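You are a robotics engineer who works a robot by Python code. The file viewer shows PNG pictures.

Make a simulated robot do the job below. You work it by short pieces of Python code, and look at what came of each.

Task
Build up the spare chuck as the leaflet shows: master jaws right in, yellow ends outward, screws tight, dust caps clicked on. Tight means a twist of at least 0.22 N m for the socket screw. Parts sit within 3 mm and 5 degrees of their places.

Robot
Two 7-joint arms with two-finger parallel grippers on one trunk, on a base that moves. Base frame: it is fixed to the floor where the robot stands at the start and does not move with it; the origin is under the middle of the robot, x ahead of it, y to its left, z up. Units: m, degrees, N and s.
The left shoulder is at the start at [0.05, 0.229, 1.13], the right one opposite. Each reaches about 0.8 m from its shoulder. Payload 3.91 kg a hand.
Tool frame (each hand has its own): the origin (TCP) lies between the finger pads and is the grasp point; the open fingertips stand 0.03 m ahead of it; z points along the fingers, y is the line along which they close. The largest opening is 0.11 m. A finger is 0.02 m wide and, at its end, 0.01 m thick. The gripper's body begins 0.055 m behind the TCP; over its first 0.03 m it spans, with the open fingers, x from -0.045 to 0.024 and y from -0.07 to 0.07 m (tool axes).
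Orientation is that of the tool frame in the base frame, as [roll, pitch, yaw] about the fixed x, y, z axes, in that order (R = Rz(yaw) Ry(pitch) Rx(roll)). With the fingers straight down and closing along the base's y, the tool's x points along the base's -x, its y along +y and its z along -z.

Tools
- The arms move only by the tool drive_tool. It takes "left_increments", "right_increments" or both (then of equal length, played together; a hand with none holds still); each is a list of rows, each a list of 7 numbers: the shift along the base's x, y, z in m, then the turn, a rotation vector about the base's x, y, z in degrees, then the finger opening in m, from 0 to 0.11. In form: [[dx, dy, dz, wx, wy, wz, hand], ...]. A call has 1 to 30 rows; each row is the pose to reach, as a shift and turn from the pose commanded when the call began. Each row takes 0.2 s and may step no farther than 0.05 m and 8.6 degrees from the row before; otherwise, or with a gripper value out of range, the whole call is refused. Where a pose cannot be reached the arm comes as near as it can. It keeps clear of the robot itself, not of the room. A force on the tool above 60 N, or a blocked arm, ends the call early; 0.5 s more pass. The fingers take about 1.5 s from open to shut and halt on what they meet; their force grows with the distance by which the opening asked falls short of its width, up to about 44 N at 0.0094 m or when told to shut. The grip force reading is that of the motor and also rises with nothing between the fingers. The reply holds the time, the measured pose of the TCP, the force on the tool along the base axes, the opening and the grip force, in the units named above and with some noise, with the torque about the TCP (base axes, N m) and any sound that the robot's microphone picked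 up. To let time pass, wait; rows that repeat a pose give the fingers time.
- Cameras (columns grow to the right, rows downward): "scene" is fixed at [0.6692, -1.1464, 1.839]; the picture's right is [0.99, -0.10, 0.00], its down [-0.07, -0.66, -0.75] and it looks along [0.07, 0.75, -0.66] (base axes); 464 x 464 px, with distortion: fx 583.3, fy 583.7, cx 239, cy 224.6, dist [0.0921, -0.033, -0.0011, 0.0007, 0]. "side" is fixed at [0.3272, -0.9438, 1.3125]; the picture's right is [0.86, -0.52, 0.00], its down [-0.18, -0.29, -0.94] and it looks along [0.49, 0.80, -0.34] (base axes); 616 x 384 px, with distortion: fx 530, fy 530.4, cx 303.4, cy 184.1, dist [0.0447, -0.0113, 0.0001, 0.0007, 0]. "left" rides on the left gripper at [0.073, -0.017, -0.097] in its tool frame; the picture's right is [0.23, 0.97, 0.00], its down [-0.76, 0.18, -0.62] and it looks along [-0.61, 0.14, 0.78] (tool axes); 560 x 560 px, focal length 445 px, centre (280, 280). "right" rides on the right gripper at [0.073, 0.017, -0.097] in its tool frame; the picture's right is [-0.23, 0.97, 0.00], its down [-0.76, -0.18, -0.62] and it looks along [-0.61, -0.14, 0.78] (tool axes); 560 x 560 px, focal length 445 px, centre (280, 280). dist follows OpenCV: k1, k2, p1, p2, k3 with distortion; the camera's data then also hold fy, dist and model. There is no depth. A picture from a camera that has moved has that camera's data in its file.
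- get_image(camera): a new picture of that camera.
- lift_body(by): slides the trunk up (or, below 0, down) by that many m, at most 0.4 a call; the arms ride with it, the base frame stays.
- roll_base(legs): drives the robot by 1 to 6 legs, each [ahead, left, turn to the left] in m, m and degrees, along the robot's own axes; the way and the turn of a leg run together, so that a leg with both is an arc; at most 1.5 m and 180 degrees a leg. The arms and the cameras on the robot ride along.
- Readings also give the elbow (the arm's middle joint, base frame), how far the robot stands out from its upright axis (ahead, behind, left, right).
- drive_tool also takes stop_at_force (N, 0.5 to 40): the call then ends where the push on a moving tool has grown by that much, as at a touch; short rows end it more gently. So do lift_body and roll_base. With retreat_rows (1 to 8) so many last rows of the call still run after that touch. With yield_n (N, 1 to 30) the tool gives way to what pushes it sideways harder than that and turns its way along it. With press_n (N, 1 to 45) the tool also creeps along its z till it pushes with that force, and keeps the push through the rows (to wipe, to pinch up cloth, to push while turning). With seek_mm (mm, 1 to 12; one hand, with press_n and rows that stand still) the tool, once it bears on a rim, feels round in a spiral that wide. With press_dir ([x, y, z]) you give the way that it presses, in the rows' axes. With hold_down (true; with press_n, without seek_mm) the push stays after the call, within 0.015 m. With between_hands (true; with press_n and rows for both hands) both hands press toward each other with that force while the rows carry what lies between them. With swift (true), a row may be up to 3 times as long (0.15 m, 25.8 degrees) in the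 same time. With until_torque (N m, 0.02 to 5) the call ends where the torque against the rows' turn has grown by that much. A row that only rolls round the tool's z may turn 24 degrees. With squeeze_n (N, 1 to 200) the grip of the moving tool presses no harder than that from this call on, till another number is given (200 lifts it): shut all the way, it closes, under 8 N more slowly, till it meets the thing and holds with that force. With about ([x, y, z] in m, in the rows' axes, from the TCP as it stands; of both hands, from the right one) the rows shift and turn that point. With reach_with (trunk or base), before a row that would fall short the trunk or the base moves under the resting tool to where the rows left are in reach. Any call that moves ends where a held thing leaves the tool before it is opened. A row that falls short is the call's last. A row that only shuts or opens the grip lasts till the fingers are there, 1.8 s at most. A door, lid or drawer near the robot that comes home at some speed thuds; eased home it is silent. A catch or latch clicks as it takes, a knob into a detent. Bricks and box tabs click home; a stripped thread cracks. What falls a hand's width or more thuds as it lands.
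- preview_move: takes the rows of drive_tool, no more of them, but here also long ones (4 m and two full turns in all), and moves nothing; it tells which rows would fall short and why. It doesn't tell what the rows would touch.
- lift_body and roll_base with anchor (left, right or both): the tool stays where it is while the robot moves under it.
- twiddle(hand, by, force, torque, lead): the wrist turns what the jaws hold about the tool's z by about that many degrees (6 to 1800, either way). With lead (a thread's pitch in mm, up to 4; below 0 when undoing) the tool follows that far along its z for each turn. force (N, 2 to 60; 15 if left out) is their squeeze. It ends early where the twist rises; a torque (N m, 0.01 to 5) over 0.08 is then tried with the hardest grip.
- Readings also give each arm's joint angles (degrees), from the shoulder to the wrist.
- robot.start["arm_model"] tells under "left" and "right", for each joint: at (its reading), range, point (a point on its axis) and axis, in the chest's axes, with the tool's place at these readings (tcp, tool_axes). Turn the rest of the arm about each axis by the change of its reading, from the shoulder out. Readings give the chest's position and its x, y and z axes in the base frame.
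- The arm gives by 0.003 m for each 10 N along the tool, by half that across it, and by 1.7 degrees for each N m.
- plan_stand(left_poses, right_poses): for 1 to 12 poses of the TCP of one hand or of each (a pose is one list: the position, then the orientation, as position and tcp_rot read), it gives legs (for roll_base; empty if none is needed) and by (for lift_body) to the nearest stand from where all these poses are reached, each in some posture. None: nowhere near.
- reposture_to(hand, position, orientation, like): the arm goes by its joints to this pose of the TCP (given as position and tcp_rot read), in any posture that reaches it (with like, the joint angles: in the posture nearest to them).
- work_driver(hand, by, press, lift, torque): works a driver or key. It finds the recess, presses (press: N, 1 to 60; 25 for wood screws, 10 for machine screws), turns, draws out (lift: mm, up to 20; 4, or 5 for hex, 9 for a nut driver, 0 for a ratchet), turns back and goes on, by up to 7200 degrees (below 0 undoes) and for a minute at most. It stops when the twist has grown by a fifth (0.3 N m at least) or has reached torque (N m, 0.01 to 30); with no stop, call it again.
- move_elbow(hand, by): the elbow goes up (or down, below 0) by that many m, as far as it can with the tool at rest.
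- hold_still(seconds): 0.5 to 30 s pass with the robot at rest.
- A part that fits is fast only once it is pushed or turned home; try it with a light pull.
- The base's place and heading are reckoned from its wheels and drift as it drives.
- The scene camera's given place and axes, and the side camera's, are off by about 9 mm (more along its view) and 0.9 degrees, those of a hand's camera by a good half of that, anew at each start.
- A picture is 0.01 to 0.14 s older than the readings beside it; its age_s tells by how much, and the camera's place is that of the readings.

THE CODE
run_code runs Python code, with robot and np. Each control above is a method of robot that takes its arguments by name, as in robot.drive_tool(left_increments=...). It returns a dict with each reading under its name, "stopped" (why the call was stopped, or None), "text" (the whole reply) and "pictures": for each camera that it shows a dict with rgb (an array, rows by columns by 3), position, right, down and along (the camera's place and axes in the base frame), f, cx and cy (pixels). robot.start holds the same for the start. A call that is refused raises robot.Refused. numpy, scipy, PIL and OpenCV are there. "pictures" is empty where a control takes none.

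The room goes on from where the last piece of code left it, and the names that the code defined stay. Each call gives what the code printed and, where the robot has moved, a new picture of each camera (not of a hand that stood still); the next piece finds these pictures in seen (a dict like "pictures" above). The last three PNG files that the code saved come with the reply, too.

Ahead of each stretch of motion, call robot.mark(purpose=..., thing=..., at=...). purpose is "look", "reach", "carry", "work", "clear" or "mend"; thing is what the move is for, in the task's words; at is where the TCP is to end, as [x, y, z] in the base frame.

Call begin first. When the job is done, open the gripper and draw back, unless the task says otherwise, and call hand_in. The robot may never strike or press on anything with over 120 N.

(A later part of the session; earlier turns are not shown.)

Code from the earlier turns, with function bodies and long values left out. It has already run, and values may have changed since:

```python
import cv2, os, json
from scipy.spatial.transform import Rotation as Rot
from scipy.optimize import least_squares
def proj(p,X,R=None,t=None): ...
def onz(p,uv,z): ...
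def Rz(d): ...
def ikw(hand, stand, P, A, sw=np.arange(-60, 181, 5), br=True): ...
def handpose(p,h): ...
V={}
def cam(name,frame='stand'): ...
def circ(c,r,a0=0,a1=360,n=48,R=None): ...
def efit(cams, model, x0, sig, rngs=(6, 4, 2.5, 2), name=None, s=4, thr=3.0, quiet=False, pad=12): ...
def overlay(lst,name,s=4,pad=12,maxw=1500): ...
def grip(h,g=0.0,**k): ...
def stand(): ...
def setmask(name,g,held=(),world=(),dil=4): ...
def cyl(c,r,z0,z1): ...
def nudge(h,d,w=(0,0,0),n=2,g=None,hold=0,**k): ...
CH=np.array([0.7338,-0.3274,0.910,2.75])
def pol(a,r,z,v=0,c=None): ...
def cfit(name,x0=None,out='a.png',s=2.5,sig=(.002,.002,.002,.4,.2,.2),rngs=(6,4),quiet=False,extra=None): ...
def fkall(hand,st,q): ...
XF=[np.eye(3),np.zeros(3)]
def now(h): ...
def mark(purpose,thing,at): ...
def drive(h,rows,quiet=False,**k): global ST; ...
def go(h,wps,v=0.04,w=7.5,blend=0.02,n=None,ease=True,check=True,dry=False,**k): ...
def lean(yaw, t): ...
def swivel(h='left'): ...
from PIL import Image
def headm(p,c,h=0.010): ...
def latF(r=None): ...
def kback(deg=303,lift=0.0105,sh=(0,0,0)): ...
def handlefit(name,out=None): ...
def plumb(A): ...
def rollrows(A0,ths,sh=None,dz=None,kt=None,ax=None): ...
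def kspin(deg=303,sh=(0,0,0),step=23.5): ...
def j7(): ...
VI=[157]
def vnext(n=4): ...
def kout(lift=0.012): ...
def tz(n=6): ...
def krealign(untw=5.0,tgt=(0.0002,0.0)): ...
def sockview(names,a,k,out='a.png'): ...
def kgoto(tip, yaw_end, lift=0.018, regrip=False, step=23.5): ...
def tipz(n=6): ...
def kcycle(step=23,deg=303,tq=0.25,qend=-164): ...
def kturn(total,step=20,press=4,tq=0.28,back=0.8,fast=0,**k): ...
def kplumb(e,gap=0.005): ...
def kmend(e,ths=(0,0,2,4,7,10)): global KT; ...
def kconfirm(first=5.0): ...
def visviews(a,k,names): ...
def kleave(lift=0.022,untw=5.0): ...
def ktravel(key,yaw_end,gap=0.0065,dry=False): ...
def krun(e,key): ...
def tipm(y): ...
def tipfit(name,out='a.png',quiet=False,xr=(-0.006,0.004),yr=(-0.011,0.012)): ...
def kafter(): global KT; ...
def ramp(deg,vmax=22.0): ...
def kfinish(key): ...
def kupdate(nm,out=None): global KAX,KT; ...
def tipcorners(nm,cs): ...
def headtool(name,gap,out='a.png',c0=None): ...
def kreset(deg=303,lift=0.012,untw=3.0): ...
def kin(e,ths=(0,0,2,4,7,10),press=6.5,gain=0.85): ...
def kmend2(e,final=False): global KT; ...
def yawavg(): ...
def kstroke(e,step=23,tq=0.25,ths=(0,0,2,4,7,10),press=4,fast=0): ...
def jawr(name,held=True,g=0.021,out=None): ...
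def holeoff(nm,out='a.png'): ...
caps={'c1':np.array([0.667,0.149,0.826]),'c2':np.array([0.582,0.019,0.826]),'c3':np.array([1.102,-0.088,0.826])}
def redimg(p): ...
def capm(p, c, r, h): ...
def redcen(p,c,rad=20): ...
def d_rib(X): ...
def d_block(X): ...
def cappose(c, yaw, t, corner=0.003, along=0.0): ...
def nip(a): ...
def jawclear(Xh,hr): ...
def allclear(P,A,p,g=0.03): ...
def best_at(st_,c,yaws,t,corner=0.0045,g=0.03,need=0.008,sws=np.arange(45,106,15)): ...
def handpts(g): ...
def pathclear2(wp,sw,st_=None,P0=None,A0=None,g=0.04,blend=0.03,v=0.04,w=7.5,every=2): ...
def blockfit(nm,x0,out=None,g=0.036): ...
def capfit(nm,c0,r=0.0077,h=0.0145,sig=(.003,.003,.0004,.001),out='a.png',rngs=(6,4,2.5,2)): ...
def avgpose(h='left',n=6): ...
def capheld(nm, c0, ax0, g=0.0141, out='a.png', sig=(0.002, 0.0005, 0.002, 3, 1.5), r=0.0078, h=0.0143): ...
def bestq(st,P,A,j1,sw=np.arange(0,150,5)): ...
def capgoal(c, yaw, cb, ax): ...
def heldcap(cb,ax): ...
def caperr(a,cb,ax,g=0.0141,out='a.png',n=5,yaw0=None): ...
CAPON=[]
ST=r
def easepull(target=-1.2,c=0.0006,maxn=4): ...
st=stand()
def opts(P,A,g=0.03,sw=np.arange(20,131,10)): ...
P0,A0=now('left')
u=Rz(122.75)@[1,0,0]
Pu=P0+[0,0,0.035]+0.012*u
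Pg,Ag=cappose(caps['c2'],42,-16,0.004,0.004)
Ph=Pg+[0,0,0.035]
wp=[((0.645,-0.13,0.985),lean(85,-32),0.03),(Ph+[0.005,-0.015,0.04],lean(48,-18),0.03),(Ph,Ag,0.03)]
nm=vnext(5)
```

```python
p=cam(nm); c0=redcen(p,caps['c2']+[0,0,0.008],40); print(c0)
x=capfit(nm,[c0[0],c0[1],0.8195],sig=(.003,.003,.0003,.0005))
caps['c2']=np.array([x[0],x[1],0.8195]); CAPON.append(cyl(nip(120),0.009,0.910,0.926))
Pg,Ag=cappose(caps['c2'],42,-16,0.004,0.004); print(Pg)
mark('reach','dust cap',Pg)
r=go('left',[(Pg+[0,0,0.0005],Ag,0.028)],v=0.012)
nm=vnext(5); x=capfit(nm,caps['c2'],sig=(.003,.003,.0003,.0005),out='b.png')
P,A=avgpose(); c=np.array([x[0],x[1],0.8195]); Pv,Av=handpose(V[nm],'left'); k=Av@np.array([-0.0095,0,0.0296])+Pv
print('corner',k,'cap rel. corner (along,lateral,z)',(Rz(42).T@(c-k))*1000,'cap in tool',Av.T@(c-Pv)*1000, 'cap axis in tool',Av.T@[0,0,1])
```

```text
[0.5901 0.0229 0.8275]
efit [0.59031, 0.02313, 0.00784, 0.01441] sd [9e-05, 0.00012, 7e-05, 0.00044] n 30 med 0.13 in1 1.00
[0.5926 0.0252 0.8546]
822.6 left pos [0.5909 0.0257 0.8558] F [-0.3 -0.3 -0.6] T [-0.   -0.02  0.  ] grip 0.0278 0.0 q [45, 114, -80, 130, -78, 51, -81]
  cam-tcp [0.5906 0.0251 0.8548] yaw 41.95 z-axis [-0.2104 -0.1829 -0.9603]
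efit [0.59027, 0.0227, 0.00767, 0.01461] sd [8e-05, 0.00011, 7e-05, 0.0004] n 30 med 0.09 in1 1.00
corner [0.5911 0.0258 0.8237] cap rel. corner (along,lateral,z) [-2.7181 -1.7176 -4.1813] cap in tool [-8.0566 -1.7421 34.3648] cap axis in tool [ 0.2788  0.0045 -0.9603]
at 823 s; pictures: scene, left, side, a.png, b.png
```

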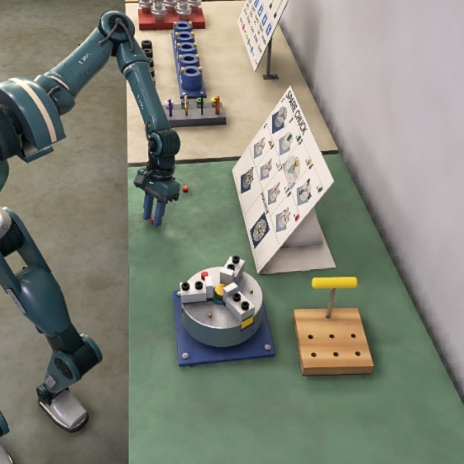

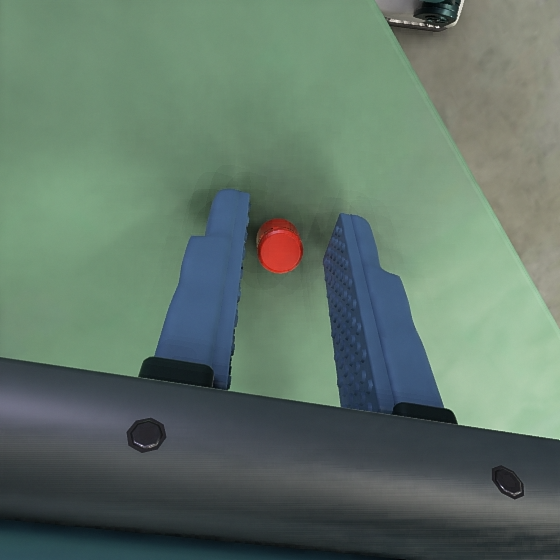

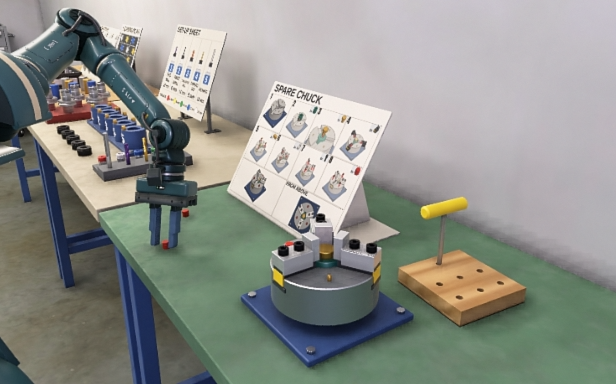

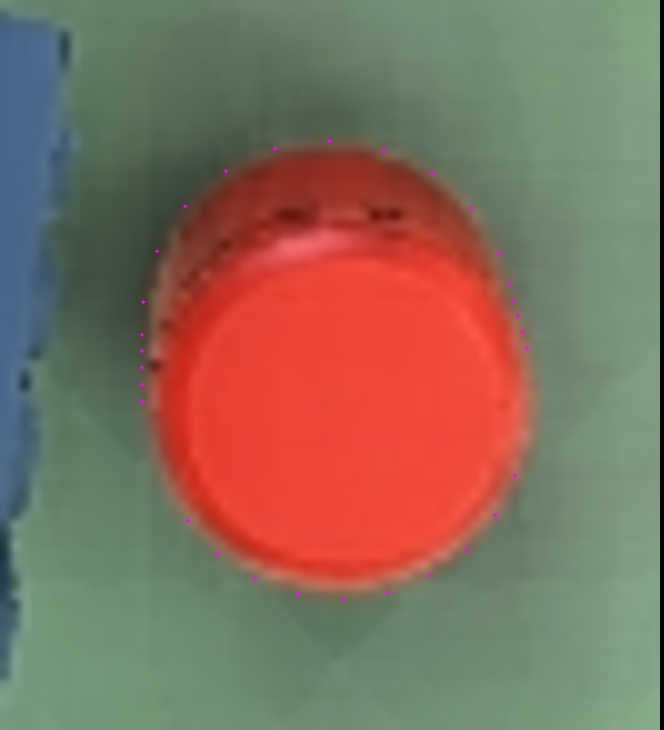

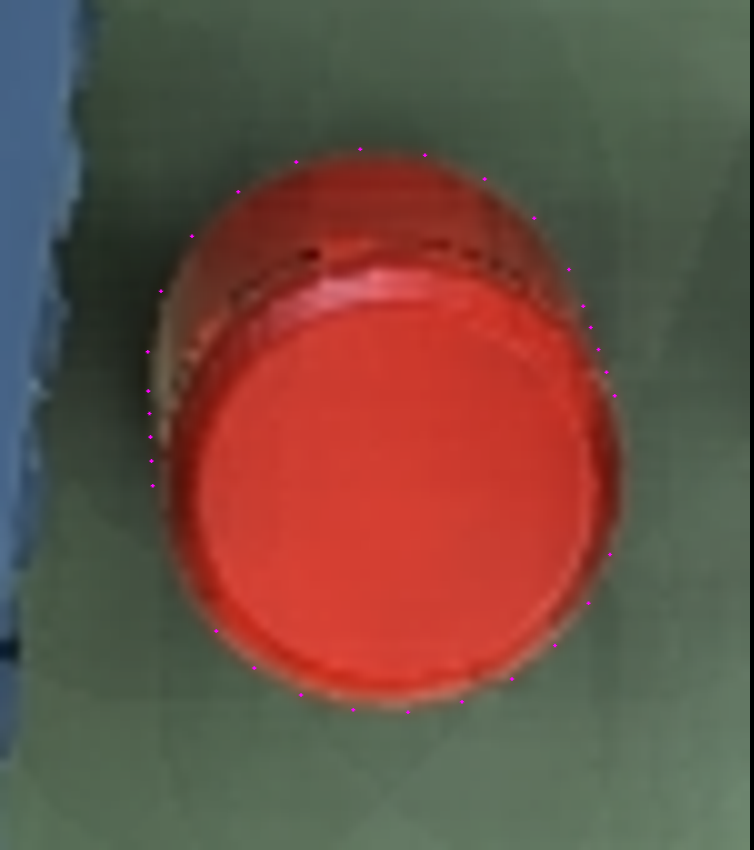

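```python
d=Rz(42)@np.array([0.0009,-0.0012,0])
rows=[list(d*0.5)+[0,0,0,0.025],list(d)+[0,0,0,0.022],list(d)+[0,0,0,0.0]]
r=drive('left',rows,squeeze_n=25)
nm=vnext(6); P,A=avgpose(); print(nm,P,A@np.array([-0.0095,0,0.0296])+P)
axt=A.T@[0,0,1]; cb=A.T@(np.array([x[0],x[1],0.8195])-P); print(cb*1000,axt); cb[1]=0
cb1,ax1=capheld(nm,cb,axt,g=r['left_grip_width'],sig=(.002,.001,0.0001,0.01,0.01),r=0.0077,h=0.0145); print(cb1*1000,ax1)
```

```text
824.0 left pos [0.5914 0.0256 0.8558] F [-0.6 -0.6  0.1] T [ 0.02 -0.01  0.03] grip 0.0139 22.6 q [45, 114, -80, 130, -78, 51, -81]
l255 [0.5911 0.0251 0.8548] [0.5917 0.0258 0.8237]
[-7.684  -1.3497 34.4818] [ 0.2785  0.0043 -0.9604]
held: shift mm [ 0.01 -0.2  -0.  ] tilt [-0.  0.]
[-7.6951 -0.2047 34.4826] [ 0.2785  0.0043 -0.9604]
at 824 s; pictures: scene, left, side, a.png
```

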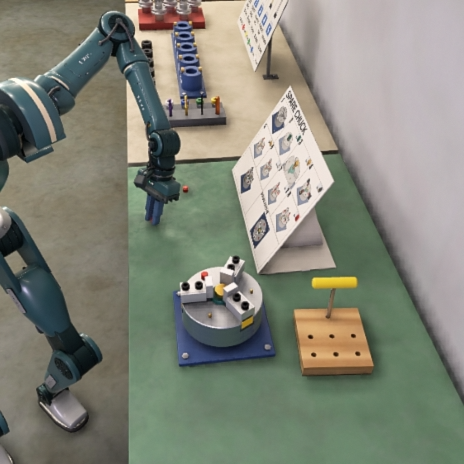

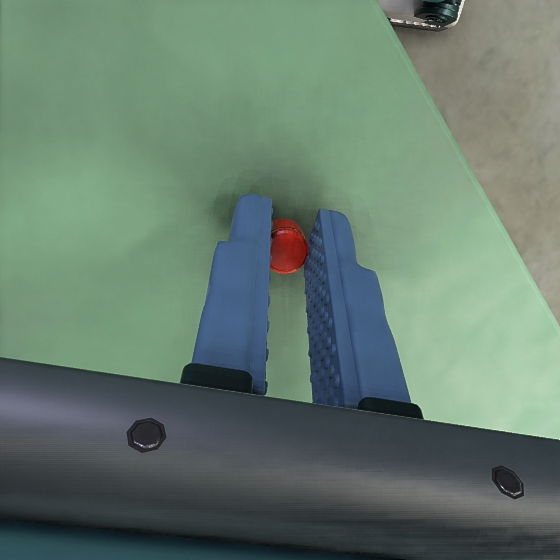

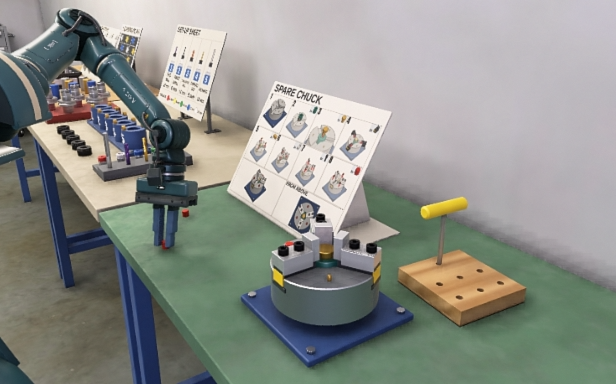

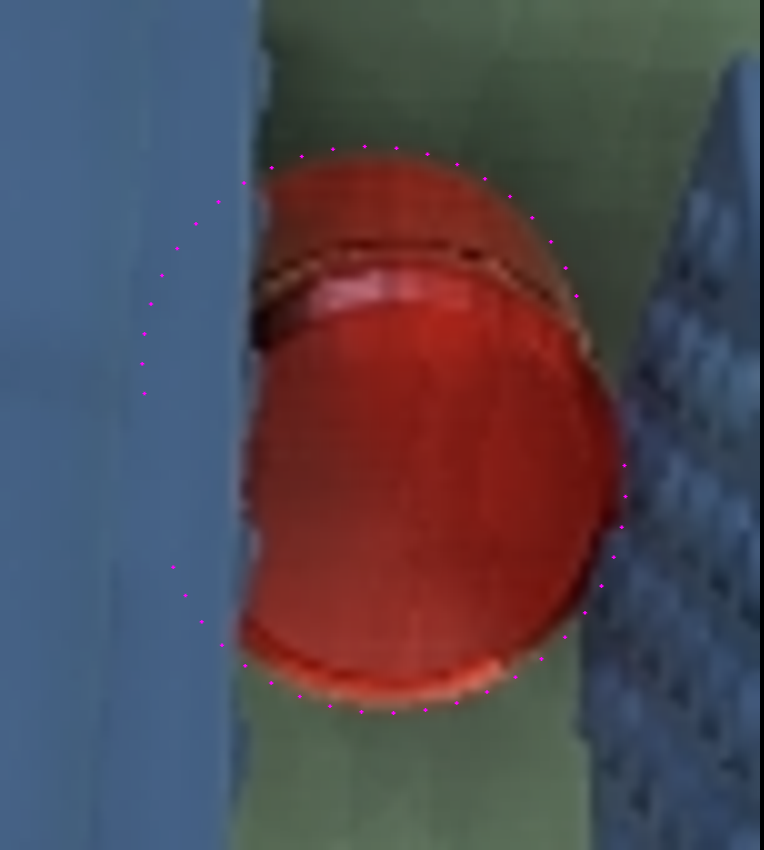

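```python
cbH=cb1.copy(); axH=ax1.copy(); axH[1]=0; axH/=np.linalg.norm(axH)
Pn,An=capgoal(nip(240),62.75,cbH,axH); Phov=Pn+[0,0,0.036]; P0,A0=now('left')
wp=[(P0+[0,0,0.03],None,0.0),((0.625,-0.12,1.0),lean(52,-16),0.0),((0.68,-0.29,1.035),lean(60,-16),0.0),(Phov+[-0.002,-0.004,0.05],An,0.0),(Phov,An,0.0)]
pathclear2(wp,[70,100,125],g=0.015,blend=0.03,every=2)
mark('carry','dust cap',Pn)
r=go('left',wp,blend=0.03)
print(stand(),swivel())
e=caperr(240,cbH,axH,g=0.0139); nm='l%d'%VI[0]
cb2,ax2=capheld(nm,cb1,ax1,g=0.0139,sig=(.002,.001,0.0001,4,0.01),out='c.png',r=0.0077,h=0.0145); print(cb2*1000,ax2)
```

```text
0 [0.591 0.025 0.864]  | sw70 min 0.175(1) [67, 115, -93, 131, -81, 61, -79] | sw100 min 0.175(1) [119, 125, -126, 131, -94, 89, -78] | sw125 min 0.175(1) [-35, 41, 46, 131, -104, 112, -81]
2 [ 0.6   -0.012  0.914]  | sw70 min 0.193(1) [50, 113, -68, 132, -72, 63, -71] | sw100 min 0.193(1) [119, 115, -119, 132, -85, 90, -66] | sw125 min 0.193(1) [-27, 51, 43, 132, -95, 113, -66]
4 [ 0.614 -0.072  0.962]  | sw70 min 0.170(7) [22, 110, -31, 128, -65, 64, -60] | sw100 min 0.170(7) [-46, 79, 54, 128, -79, 90, -51] | sw125 min 0.170(7) [-5, 61, 26, 128, -89, 113, -49]
6 [ 0.63  -0.136  1.003]  | sw70 min 0.149(7) [-8, 112, 7, 120, -59, 67, -51] | sw100 min 0.149(7) [57, 83, -44, 120, -76, 91, -40] | sw125 min 0.149(7) [28, 63, -3, 120, -87, 113, -37]
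8 [ 0.654 -0.209  1.018]  | sw70 min 0.097(7) [-37, 118, 37, 108, -59, 68, -44] | sw100 min 0.097(7) [85, 70, -71, 108, -78, 91, -35] | sw125 min 0.097(7) [52, 56, -26, 108, -92, 111, -33]
10 [ 0.677 -0.282  1.033]  | sw70 min 0.051(7) [127, 52, -127, 92, -58, 71, -41] | sw100 min 0.051(7) [91, 56, -76, 92, -80, 91, -33] | sw125 min 0.051(7) [67, 47, -40, 92, -97, 109, -33]
12 [ 0.697 -0.357  1.032]  | sw70 min 0.043(7) [115, 40, -118, 74, -58, 73, -42] | sw100 min 0.043(7) [92, 42, -78, 74, -83, 90, -36] | sw125 min 0.043(7) [76, 35, -47, 74, -103, 106, -36]
14 [ 0.706 -0.381  0.991]  | sw70 min 0.030(7) [108, 36, -115, 67, -60, 71, -43] | sw100 min 0.030(7) [88, 38, -78, 67, -86, 87, -38] | sw125 min 0.030(7) [73, 32, -48, 67, -107, 101, -40]
15 [ 0.706 -0.38   0.981]  | sw70 min 0.025(7) [107, 36, -115, 68, -60, 70, -43] | sw100 min 0.025(7) [87, 38, -78, 68, -86, 86, -38] | sw125 min 0.025(7) [72, 32, -48, 68, -107, 100, -40]
827.7 left pos [ 0.7056 -0.3783  0.9802] F [ 0.1 -0.8 -0.8] T [-0.   -0.01 -0.03] grip 0.0139 22.2 q [76, 35, -57, 68, -101, 96, -39]
  cam-tcp [ 0.7059 -0.3778  0.9809] yaw 62.61 z-axis [-0.1234 -0.2435 -0.962 ]
(np.float64(0.14602890638661434), np.float64(-0.07433668353310165), np.float64(-49.682694402317225), np.float64(1.1322)) 118
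l256 chuck [ 0.7328 -0.3255  0.9106  1.6691] err mm (x,y,z) [ 1.84  0.42 35.02] (rad,tan) [-1.24  1.42] axis [-0.005 -0.004  1.   ]
held: shift mm [-0.36 -0.06 -0.  ] tilt [-2.8  0. ]
[-8.0321 -0.2607 34.3689] [ 0.3257  0.0043 -0.9455]
at 828 s; pictures: scene, left, side, a.png, c.png
```

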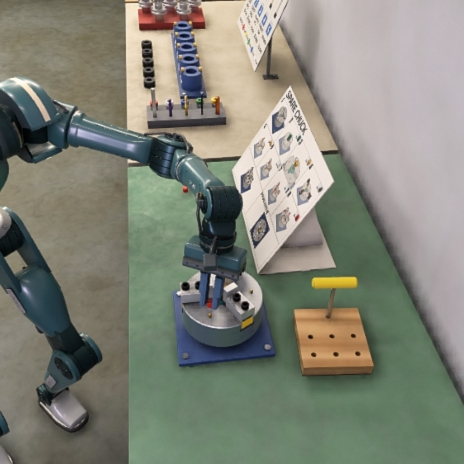

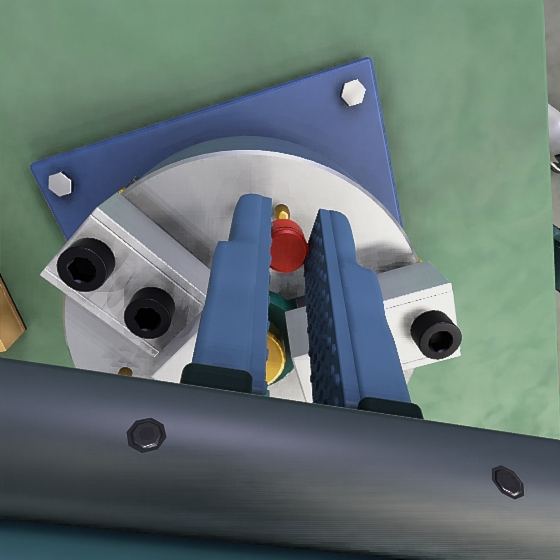

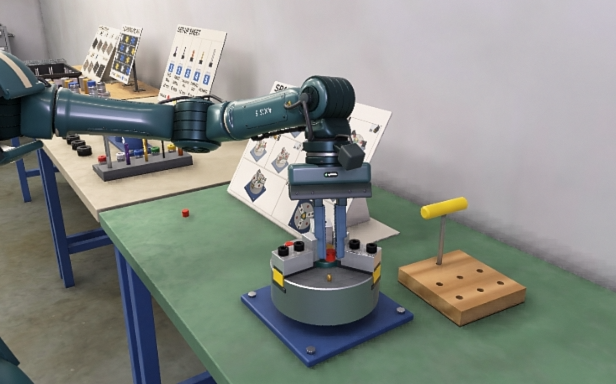

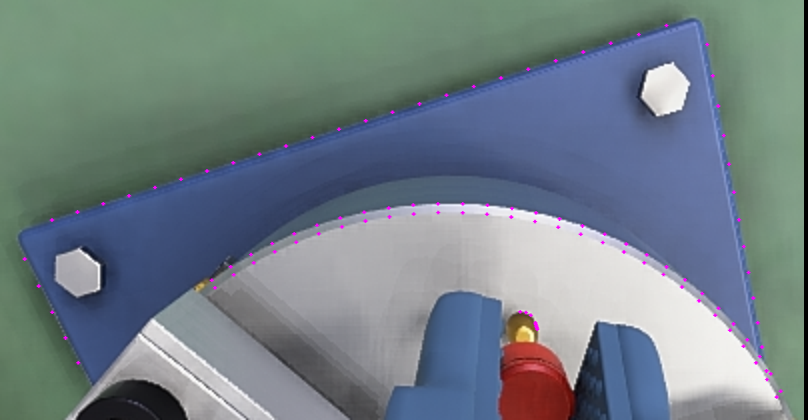

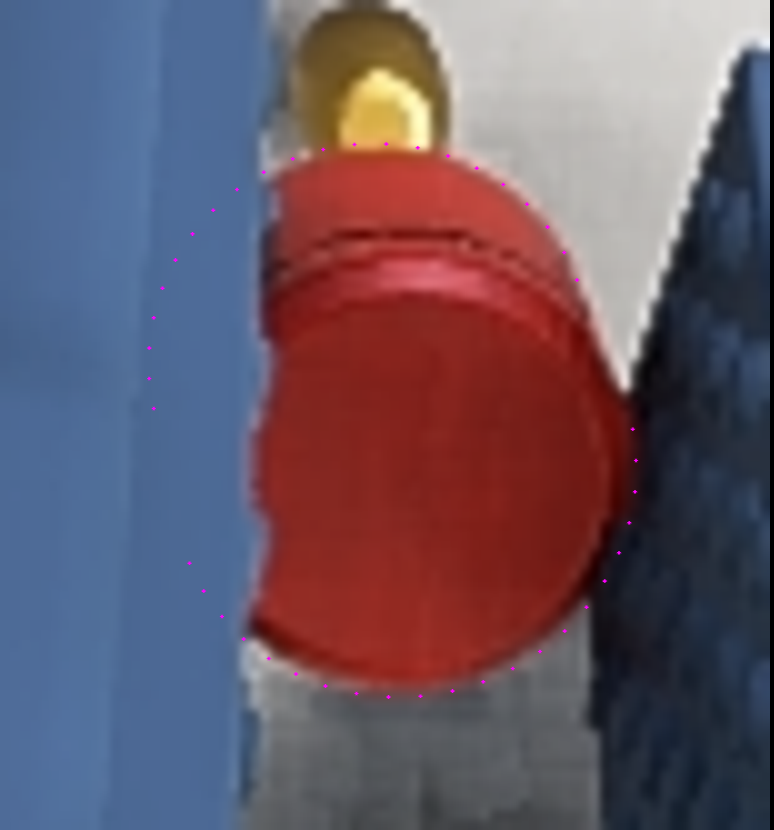

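```python
Image.fromarray(np.hstack([np.array(Image.fromarray(V[k]['rgb']).crop((260,195,320,285)).resize((600,900),Image.BICUBIC)) for k in('l255',nm)])).save('a.png')
p=cam(nm); x=cfit(nm,CH,out=None,rngs=(8,6,4),sig=(.003,.003,.002,.25,.1,.1),quiet=True)
nt=pol(240,0.062,x[2]+0.008,c=x); uv=proj(p,nt)[0]; print(uv,proj(p,nt-[0,0,0.008]))
overlay([(p,[circ(nt,0.0016),circ(nt-[0,0,0.008],0.0031)])],'b.png',s=20,pad=10)
```

```text
[282.5294 216.3159] [[281.3599 211.2703]]
at 828 s; pictures: a.png, b.png
```

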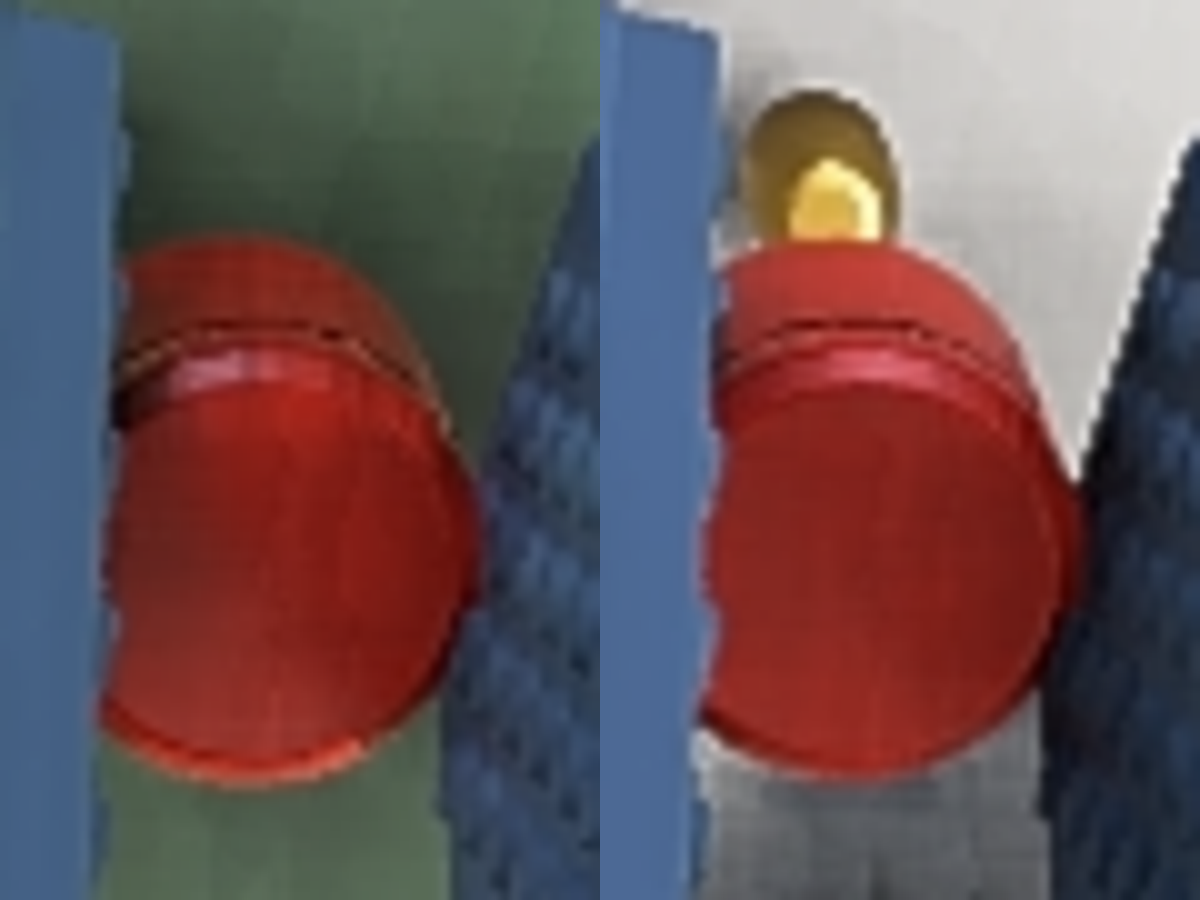

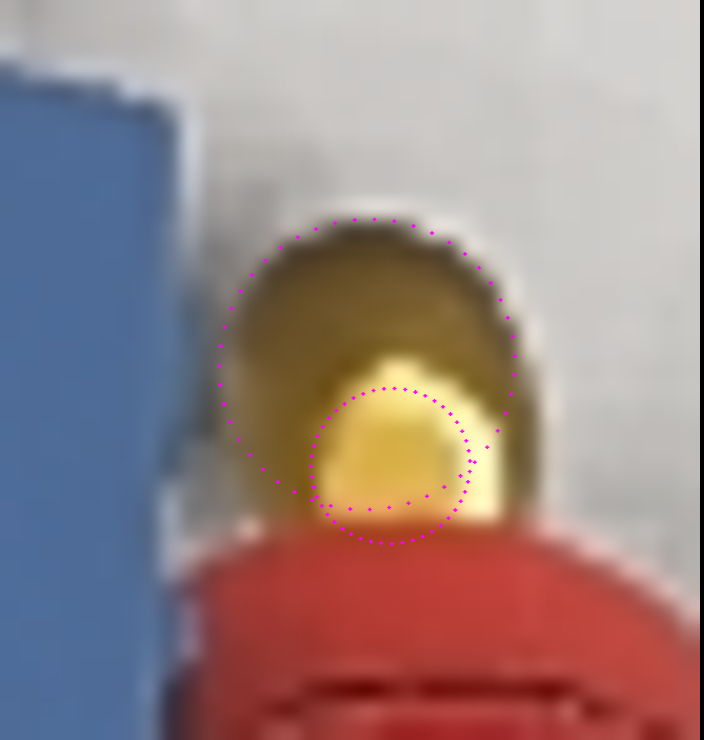

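```python
r=nudge('left',[-e[0],-e[1],-(e[2]-0.0115)],n=5)
e=caperr(240,cbH,axH,g=0.0139)
```

```text
829.1 left pos [ 0.7051 -0.3797  0.9595] F [-0.2  0.2  0.4] T [ 0.01 -0.02 -0.02] grip 0.0139 22.6 q [74, 35, -58, 68, -101, 93, -39]
l257 chuck [ 0.7322 -0.3255  0.9076  1.7977] err mm (x,y,z) [ 0.2  -1.3  15.82] (rad,tan) [1.05 0.79] axis [-0.004 -0.006  1.   ]
at 829 s; pictures: scene, left, side, a.png
```

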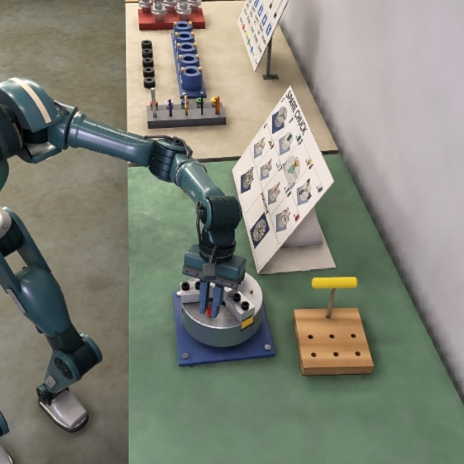

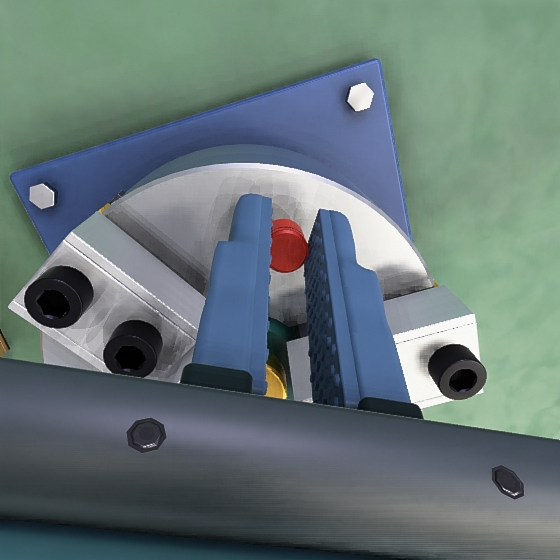

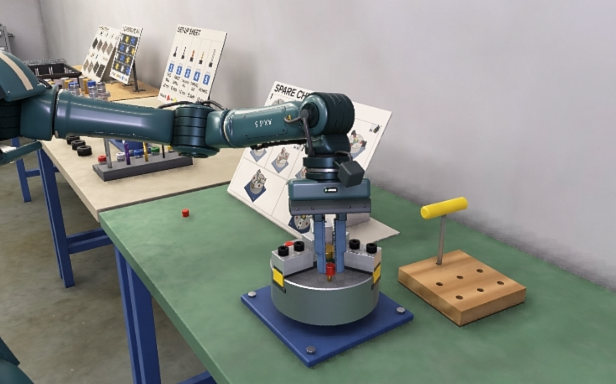

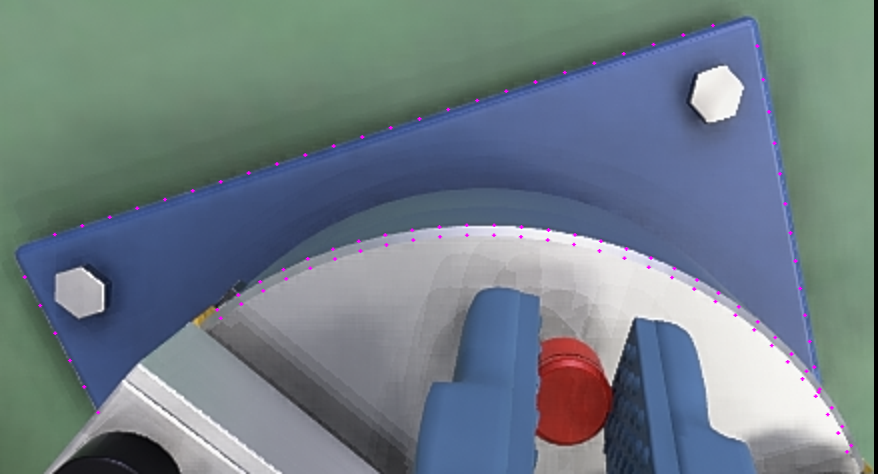

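```python
def blobc(p,uv,rad,dark=False):
    g=p['rgb'].astype(float); m=np.zeros(g.shape[:2],np.uint8); cv2.circle(m,(int(uv[0]),int(uv[1])),rad,1,-1)
    s=(g[...,0]>150)&(g[...,1]>150)&(m>0); return np.argwhere(s).mean(0)[::-1]+0.5
def tiepts(nm,x):
    p=cam(nm); out={}
    for a in(60,-60,180):
        for k in(-1,1):
            c0=pol(a,0.0610+k*0.0135,x[2]+0.0412,c=x); uv=proj(p,np.vstack(headm(p,c0)))
            if (uv<3).any() or (uv>556).any(): continue
            setmask(nm,GW,(),dil=3); p=cam(nm)
            if p['mask'][uv[:,1].astype(int),uv[:,0].astype(int)].mean()>0.15: continue
            c=efit([p],lambda y,i:headm(p,y),c0,[.002,.002,0],rngs=(6,3,2),quiet=True); out[(a,k)]=c
    return out
def relfit(nmA,xA,nmB,extra=()):
    # shift of the map seen in view B against view A (3D, small yaw), from screw heads and given (uvA,uvB,z) points
    pa,pb=cam(nmA),cam(nmB); ta,tb=tiepts(nmA,xA),tiepts(nmB,xA); L=[(ta[k],proj(pb,tb[k])[0]) for k in ta if k in tb]
    L+=[(onz(pa,ua,z),ub) for ua,ub,z in extra]; X=np.array([l[0] for l in L]); U=np.array([l[1] for l in L]); c=np.array(xA[:3])
    T=lambda y,X:(X-c)@Rot.from_rotvec(np.radians(y[3:])).as_matrix().T+c+y[:3]/1000
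    so=least_squares(lambda y:np.r_[(proj(pb,T(y,X))-U).ravel()/0.3,y[:3]/2,y[3:]/0.15],np.zeros(6))
    print('rel',so.x.round(2),'n',len(L),'res',(proj(pb,T(so.x,X))-U).round(1).tolist()); return lambda X:T(so.x,np.array(X))
GW=0.0139; xA=x.copy(); pa,pb=cam('l256'),cam('l257')
ex=[(blobc(pa,a,16),blobc(pb,b,17),0.8195+0.016) for a,b in(((60,184),(42,196)),((354,92),(360,97)))]
T=relfit('l256',xA,'l257',ex); tgt=T(pol(240,0.062,xA[2],c=xA)); P,A=handpose(V['l257'],'left'); e2=P+A@cbH-tgt; print(e2*1000)
print(tiepts('l256',xA))
```

```text
rel [-0.98 -0.17 -0.24  0.05 -0.01  0.04] n 4 res [[-0.0, 0.1], [-0.0, -0.1], [-0.1, -0.0], [0.1, 0.0]]
[ 0.6034 -1.1204 12.9544]
{(-60, -1): array([ 0.7583, -0.366 ,  0.9519]), (-60, 1): array([ 0.7722, -0.3893,  0.9519]), (180, 1): array([ 0.6577, -0.3269,  0.9519])}
at 829 s; pictures: none, as the robot has not moved
```

```python
mark('work','dust cap',Pn)
r=nudge('left',[-0.0003,0.0009,-0.003],n=2)
r=drive('left',[[0,0,0,0,0,0,0.0]]*6,press_n=4,press_dir=[0,0,-1])
P,A=avgpose(n=3); hb=(P+A@cbH)[2]-0.9104; print('cap bottom above face mm',hb*1000)
if hb<0.0045:
    r=drive('left',[[0,0,0,0,0,0,0.0]]*6,press_n=15,press_dir=[0,0,-1])
    P,A=avgpose(n=3); print('cap bottom above face mm',((P+A@cbH)[2]-0.9104)*1000)
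nm=vnext(4); Image.fromarray(np.hstack([np.array(Image.fromarray(V[k]['rgb']).crop((260,195,320,285)).resize((600,900),Image.BICUBIC)) for k in('l257',nm)])).save('a.png')
```

```text
829.8 left pos [ 0.7037 -0.3774  0.9571] F [-0.  -0.5  0.5] T [ 0.01 -0.02  0.03] grip 0.0139 22.7 q [73, 35, -58, 69, -102, 93, -39]
831.3 left pos [ 0.7042 -0.3788  0.9482] F [-0.2 -0.6  3.2] T [-0.02 -0.02 -0.02] grip 0.0139 22.4 q [72, 35, -58, 69, -102, 92, -39]
cap bottom above face mm 2.706177328210879
832.7 left pos [ 0.7045 -0.3798  0.9476] F [ 2.5  1.2 14. ] T [ 0.02 -0.01  0.03] grip 0.0139 22.6 q [72, 35, -58, 69, -102, 91, -39]
  >> ['heard: snap']
cap bottom above face mm 0.900292069880182
at 833 s; pictures: scene, left, side, a.png
```

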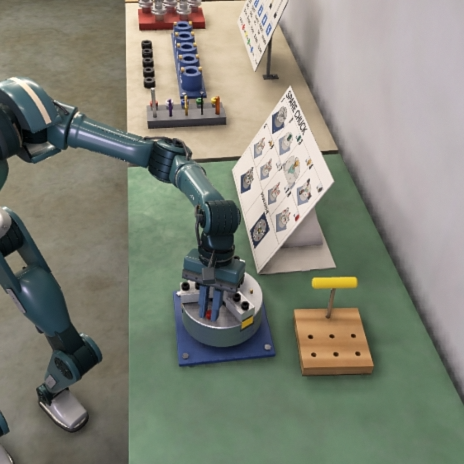

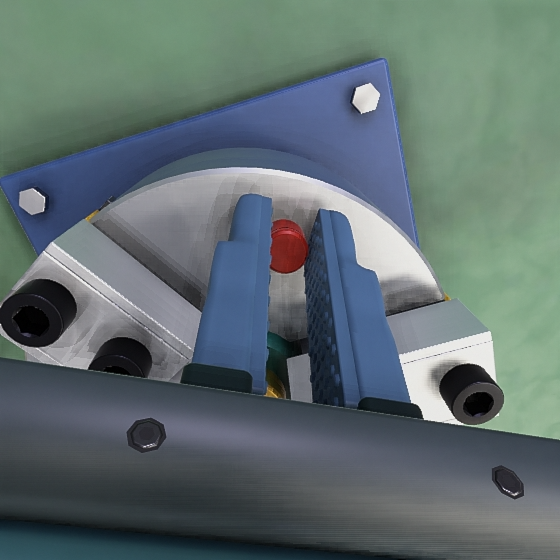

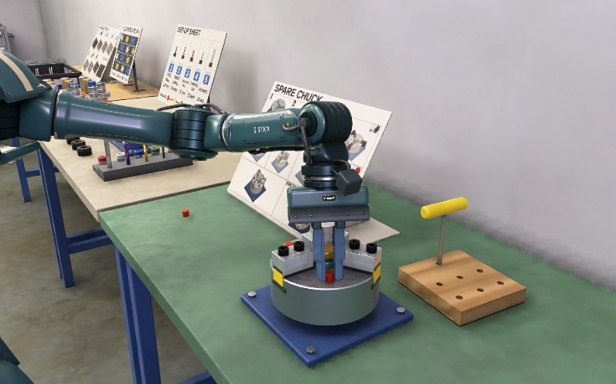

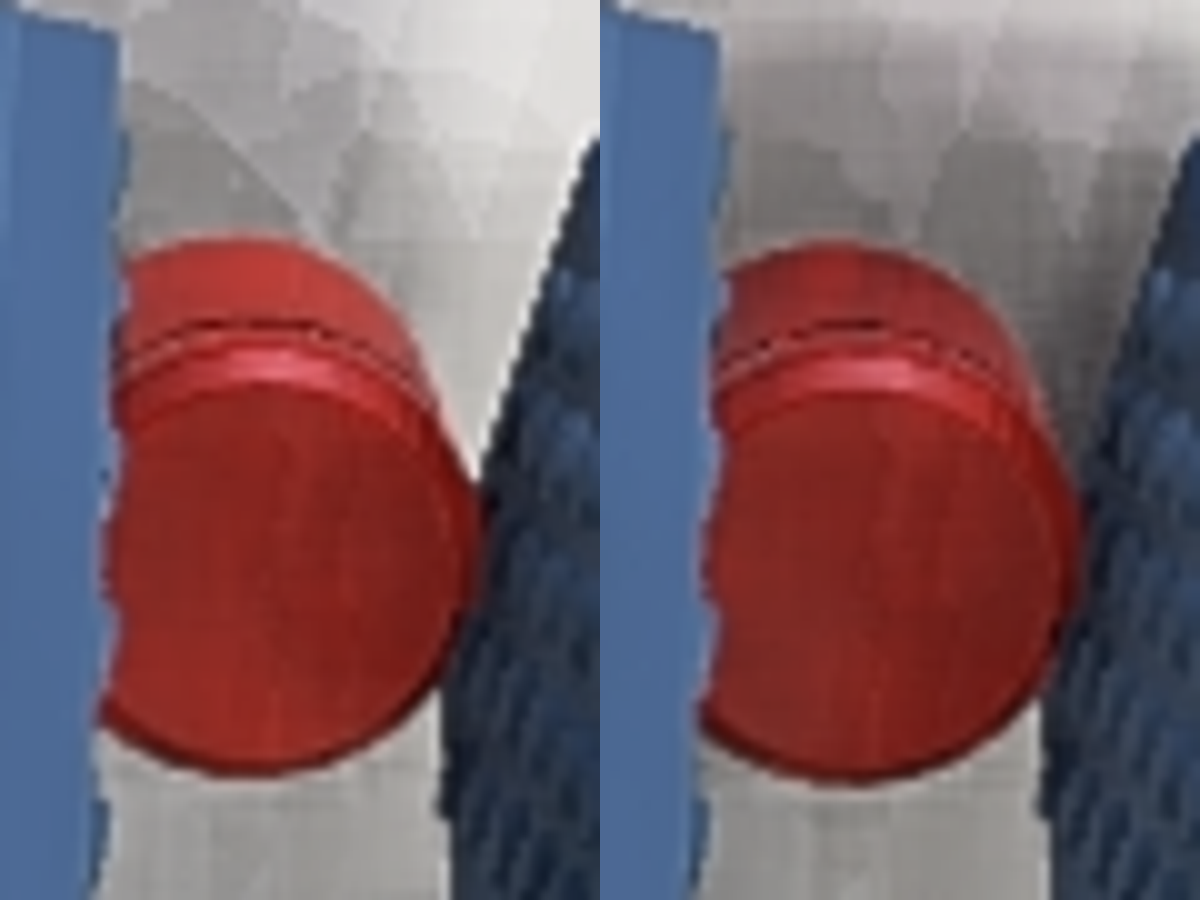

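```python
def easepull(target=-1.2,c=0.0003,maxn=5):
    F=lambda r:(XF[0]@np.array(r['left_wrist_force']))
    f=F(ST)
    for i in range(maxn):
        dz=float(np.clip((f[2]-target+0.3)*c,0.0005,0.010))
        r=nudge('left',[0,0,dz],n=max(2,int(dz/0.002)),hold=2,quiet=True); f0=f; f=F(r); hd=[l for l in r['text'].split('\n') if l.startswith('heard')]
        print(r['time'],'dz %.1f'%(dz*1000),'z',r['left_position'][2],'F',f.round(1),hd)
        if hd or f[2]<=target: break
        if dz>0.002: c=0.8*float(np.clip(dz/max(f0[2]-f[2],0.1),0.0002,0.0007))
    return r
r=easepull()
```

```text
833.6 dz 4.6 z 0.9476 F [1.8 0.6 5.7] []
834.5 dz 3.2 z 0.9476 F [ 2.5 -1.6  2.7] []
835.4 dz 2.4 z 0.9476 F [ 2.3 -0.7 -1.1] []
836.3 dz 0.5 z 0.9477 F [ 0.1  0.2 -2. ] []
at 836 s; pictures: scene, side
```

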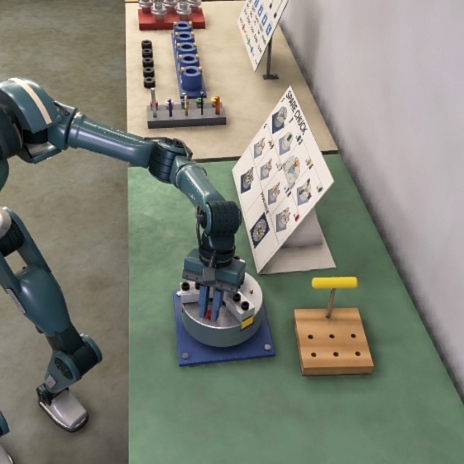

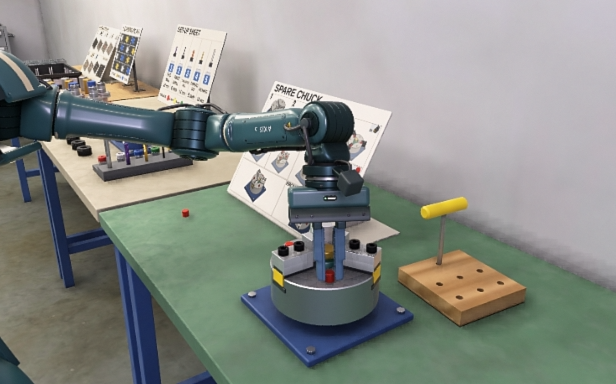

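```python
P0,A0=now('left'); Pu=P0+[0,0,0.03]; CAPON.append(cyl(nip(240),0.009,0.910,0.926))
c1g=caps['c1']+[0.008,0.003,0]; Pg,Ag=cappose(c1g,150,-13,0.004,0.004); Ph=Pg+[0,0,0.035]
wp=[(P0+[0,0,0.085],A0,0.022),((0.675,-0.20,1.035),lean(100,-15),0.028),((0.668,0.06,0.965),lean(140,-13),0.03),(Ph+[0,-0.004,0.025],Ag,0.03),(Ph,Ag,0.03)]
pathclear2(wp,[70,95,120],P0=Pu,A0=A0,g=0.021,every=2,blend=0.03)
go('left',wp,blend=0.03,dry=True)
```

```text
0 [ 0.705 -0.379  0.988]  | sw70 min 0.025(7) [108, 36, -115, 68, -60, 70, -43] | sw95 min 0.025(7) [91, 39, -84, 68, -82, 84, -38] | sw120 min 0.025(7) [75, 34, -54, 68, -103, 98, -39]
2 [ 0.701 -0.359  1.033]  | sw70 min 0.044(7) [115, 39, -117, 73, -59, 73, -37] | sw95 min 0.044(7) [96, 42, -85, 73, -80, 87, -32] | sw120 min 0.044(7) [79, 37, -53, 73, -100, 102, -32]
4 [ 0.69  -0.291  1.034]  | sw70 min 0.047(7) [126, 51, -126, 92, -64, 69, -18] | sw95 min 0.047(7) [97, 56, -85, 92, -82, 86, -12] | sw120 min 0.047(7) [71, 49, -46, 92, -99, 104, -12]
6 [ 0.679 -0.222  1.035]  | sw70 min 0.078(7) [-37, 120, 39, 108, -68, 66, -1] | sw95 min 0.078(7) [100, 69, -87, 108, -84, 86, 4] | sw120 min 0.078(7) [61, 59, -35, 108, -98, 107, 4]
8 [ 0.674 -0.15   1.022]  | sw70 min 0.110(7) [-11, 114, 12, 119, -72, 65, 10] | sw95 min 0.110(7) [108, 83, -95, 119, -85, 86, 14] | sw120 min 0.110(7) [38, 67, -13, 119, -97, 108, 14]
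10 [ 0.672 -0.076  1.002]  | sw70 min 0.170(7) [22, 114, -24, 126, -76, 63, 15] | sw95 min 0.170(7) [87, 97, -76, 126, -87, 85, 18] | sw120 min 0.170(7) [-2, 69, 26, 126, -98, 108, 17]
12 [ 0.67  -0.002  0.982]  | sw70 min 0.168(1) [46, 121, -53, 131, -79, 62, 17] | sw95 min 0.168(1) [94, 112, -85, 131, -90, 84, 19] | sw120 min 0.168(1) [-34, 62, 58, 131, -100, 107, 17]
14 [0.669 0.07  0.959]  | sw70 min 0.154(1) [59, 129, -72, 131, -83, 60, 16] | sw95 min 0.154(1) [96, 126, -91, 131, -93, 83, 16] | sw120 min 0.154(1) [-47, 51, 71, 131, -104, 106, 13]
16 [0.674 0.135 0.92 ]  | sw70 min 0.128(1) [68, 134, -88, 126, -89, 57, 11] | sw95 min 0.128(1) [100, 135, -99, 126, -99, 80, 10] | sw120 min 0.128(1) [-51, 40, 73, 126, -110, 101, 4]
18 [0.675 0.152 0.889]  | sw70 min 0.113(1) [73, 133, -96, 124, -93, 55, 11] | sw95 min 0.113(1) [103, 138, -105, 124, -103, 77, 8] | sw120 min 0.113(1) [-51, 36, 70, 124, -114, 98, 0]
NOT MOVED: 20 every row is in reach
at 836 s; pictures: scene, side
```

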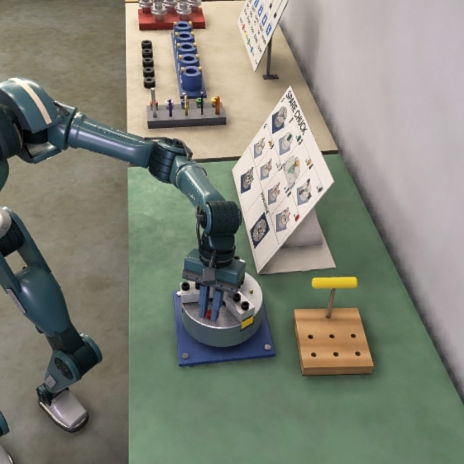

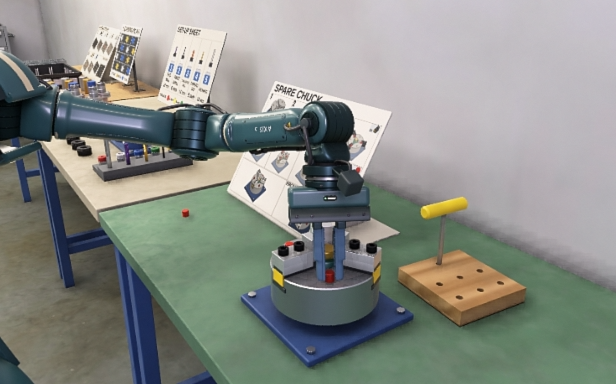

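```python
mark('clear','dust cap',Pu)
r=grip('left',0.021)
r=go('left',[(Pu,A0,0.021)],v=0.015)
nm=vnext(4); print(nm); Image.fromarray(V[nm]['rgb']).crop((180,130,400,350)).resize((880,880),Image.BICUBIC).save('b.png')
mark('reach','dust cap',Pg)
r=go('left',wp,blend=0.03)
nm=vnext(5); print(nm,swivel())
p=cam(nm); c0=redcen(p,c1g+[0,0,0.008],45); print(c0)
x=capfit(nm,[c0[0],c0[1],0.8195],sig=(.003,.003,.0003,.0005))
```

```text
836.9 left pos [ 0.7044 -0.3806  0.9497] F [-0.4 -0.4 -0.8] T [ 0.02 -0.    0.02] grip 0.0209 0.0 q [73, 35, -58, 69, -102, 92, -39]
838.0 left pos [ 0.7009 -0.379   0.9769] F [0.5 0.1 0.3] T [-0.   -0.01  0.  ] grip 0.0209 0.0 q [75, 35, -57, 69, -101, 95, -38]
  cam-tcp [ 0.7011 -0.3808  0.9761] yaw 62.68 z-axis [-0.124  -0.241  -0.9626]
l259
842.2 left pos [0.6776 0.1522 0.8929] F [-0.4  0.   0.4] T [ 0.    0.04 -0.01] grip 0.0298 0.0 q [60, 132, -92, 123, -89, 46, 11]
  cam-tcp [0.6787 0.1513 0.8928] yaw 149.79 z-axis [ 0.1953 -0.1122 -0.9743]
l260 60
[0.678  0.1492 0.8275]
efit [0.67756, 0.14918, 0.00777, 0.01428] sd [0.00013, 8e-05, 8e-05, 0.00044] n 30 med 0.19 in1 1.00
at 842 s; pictures: scene, left, side, b.png, a.png
```

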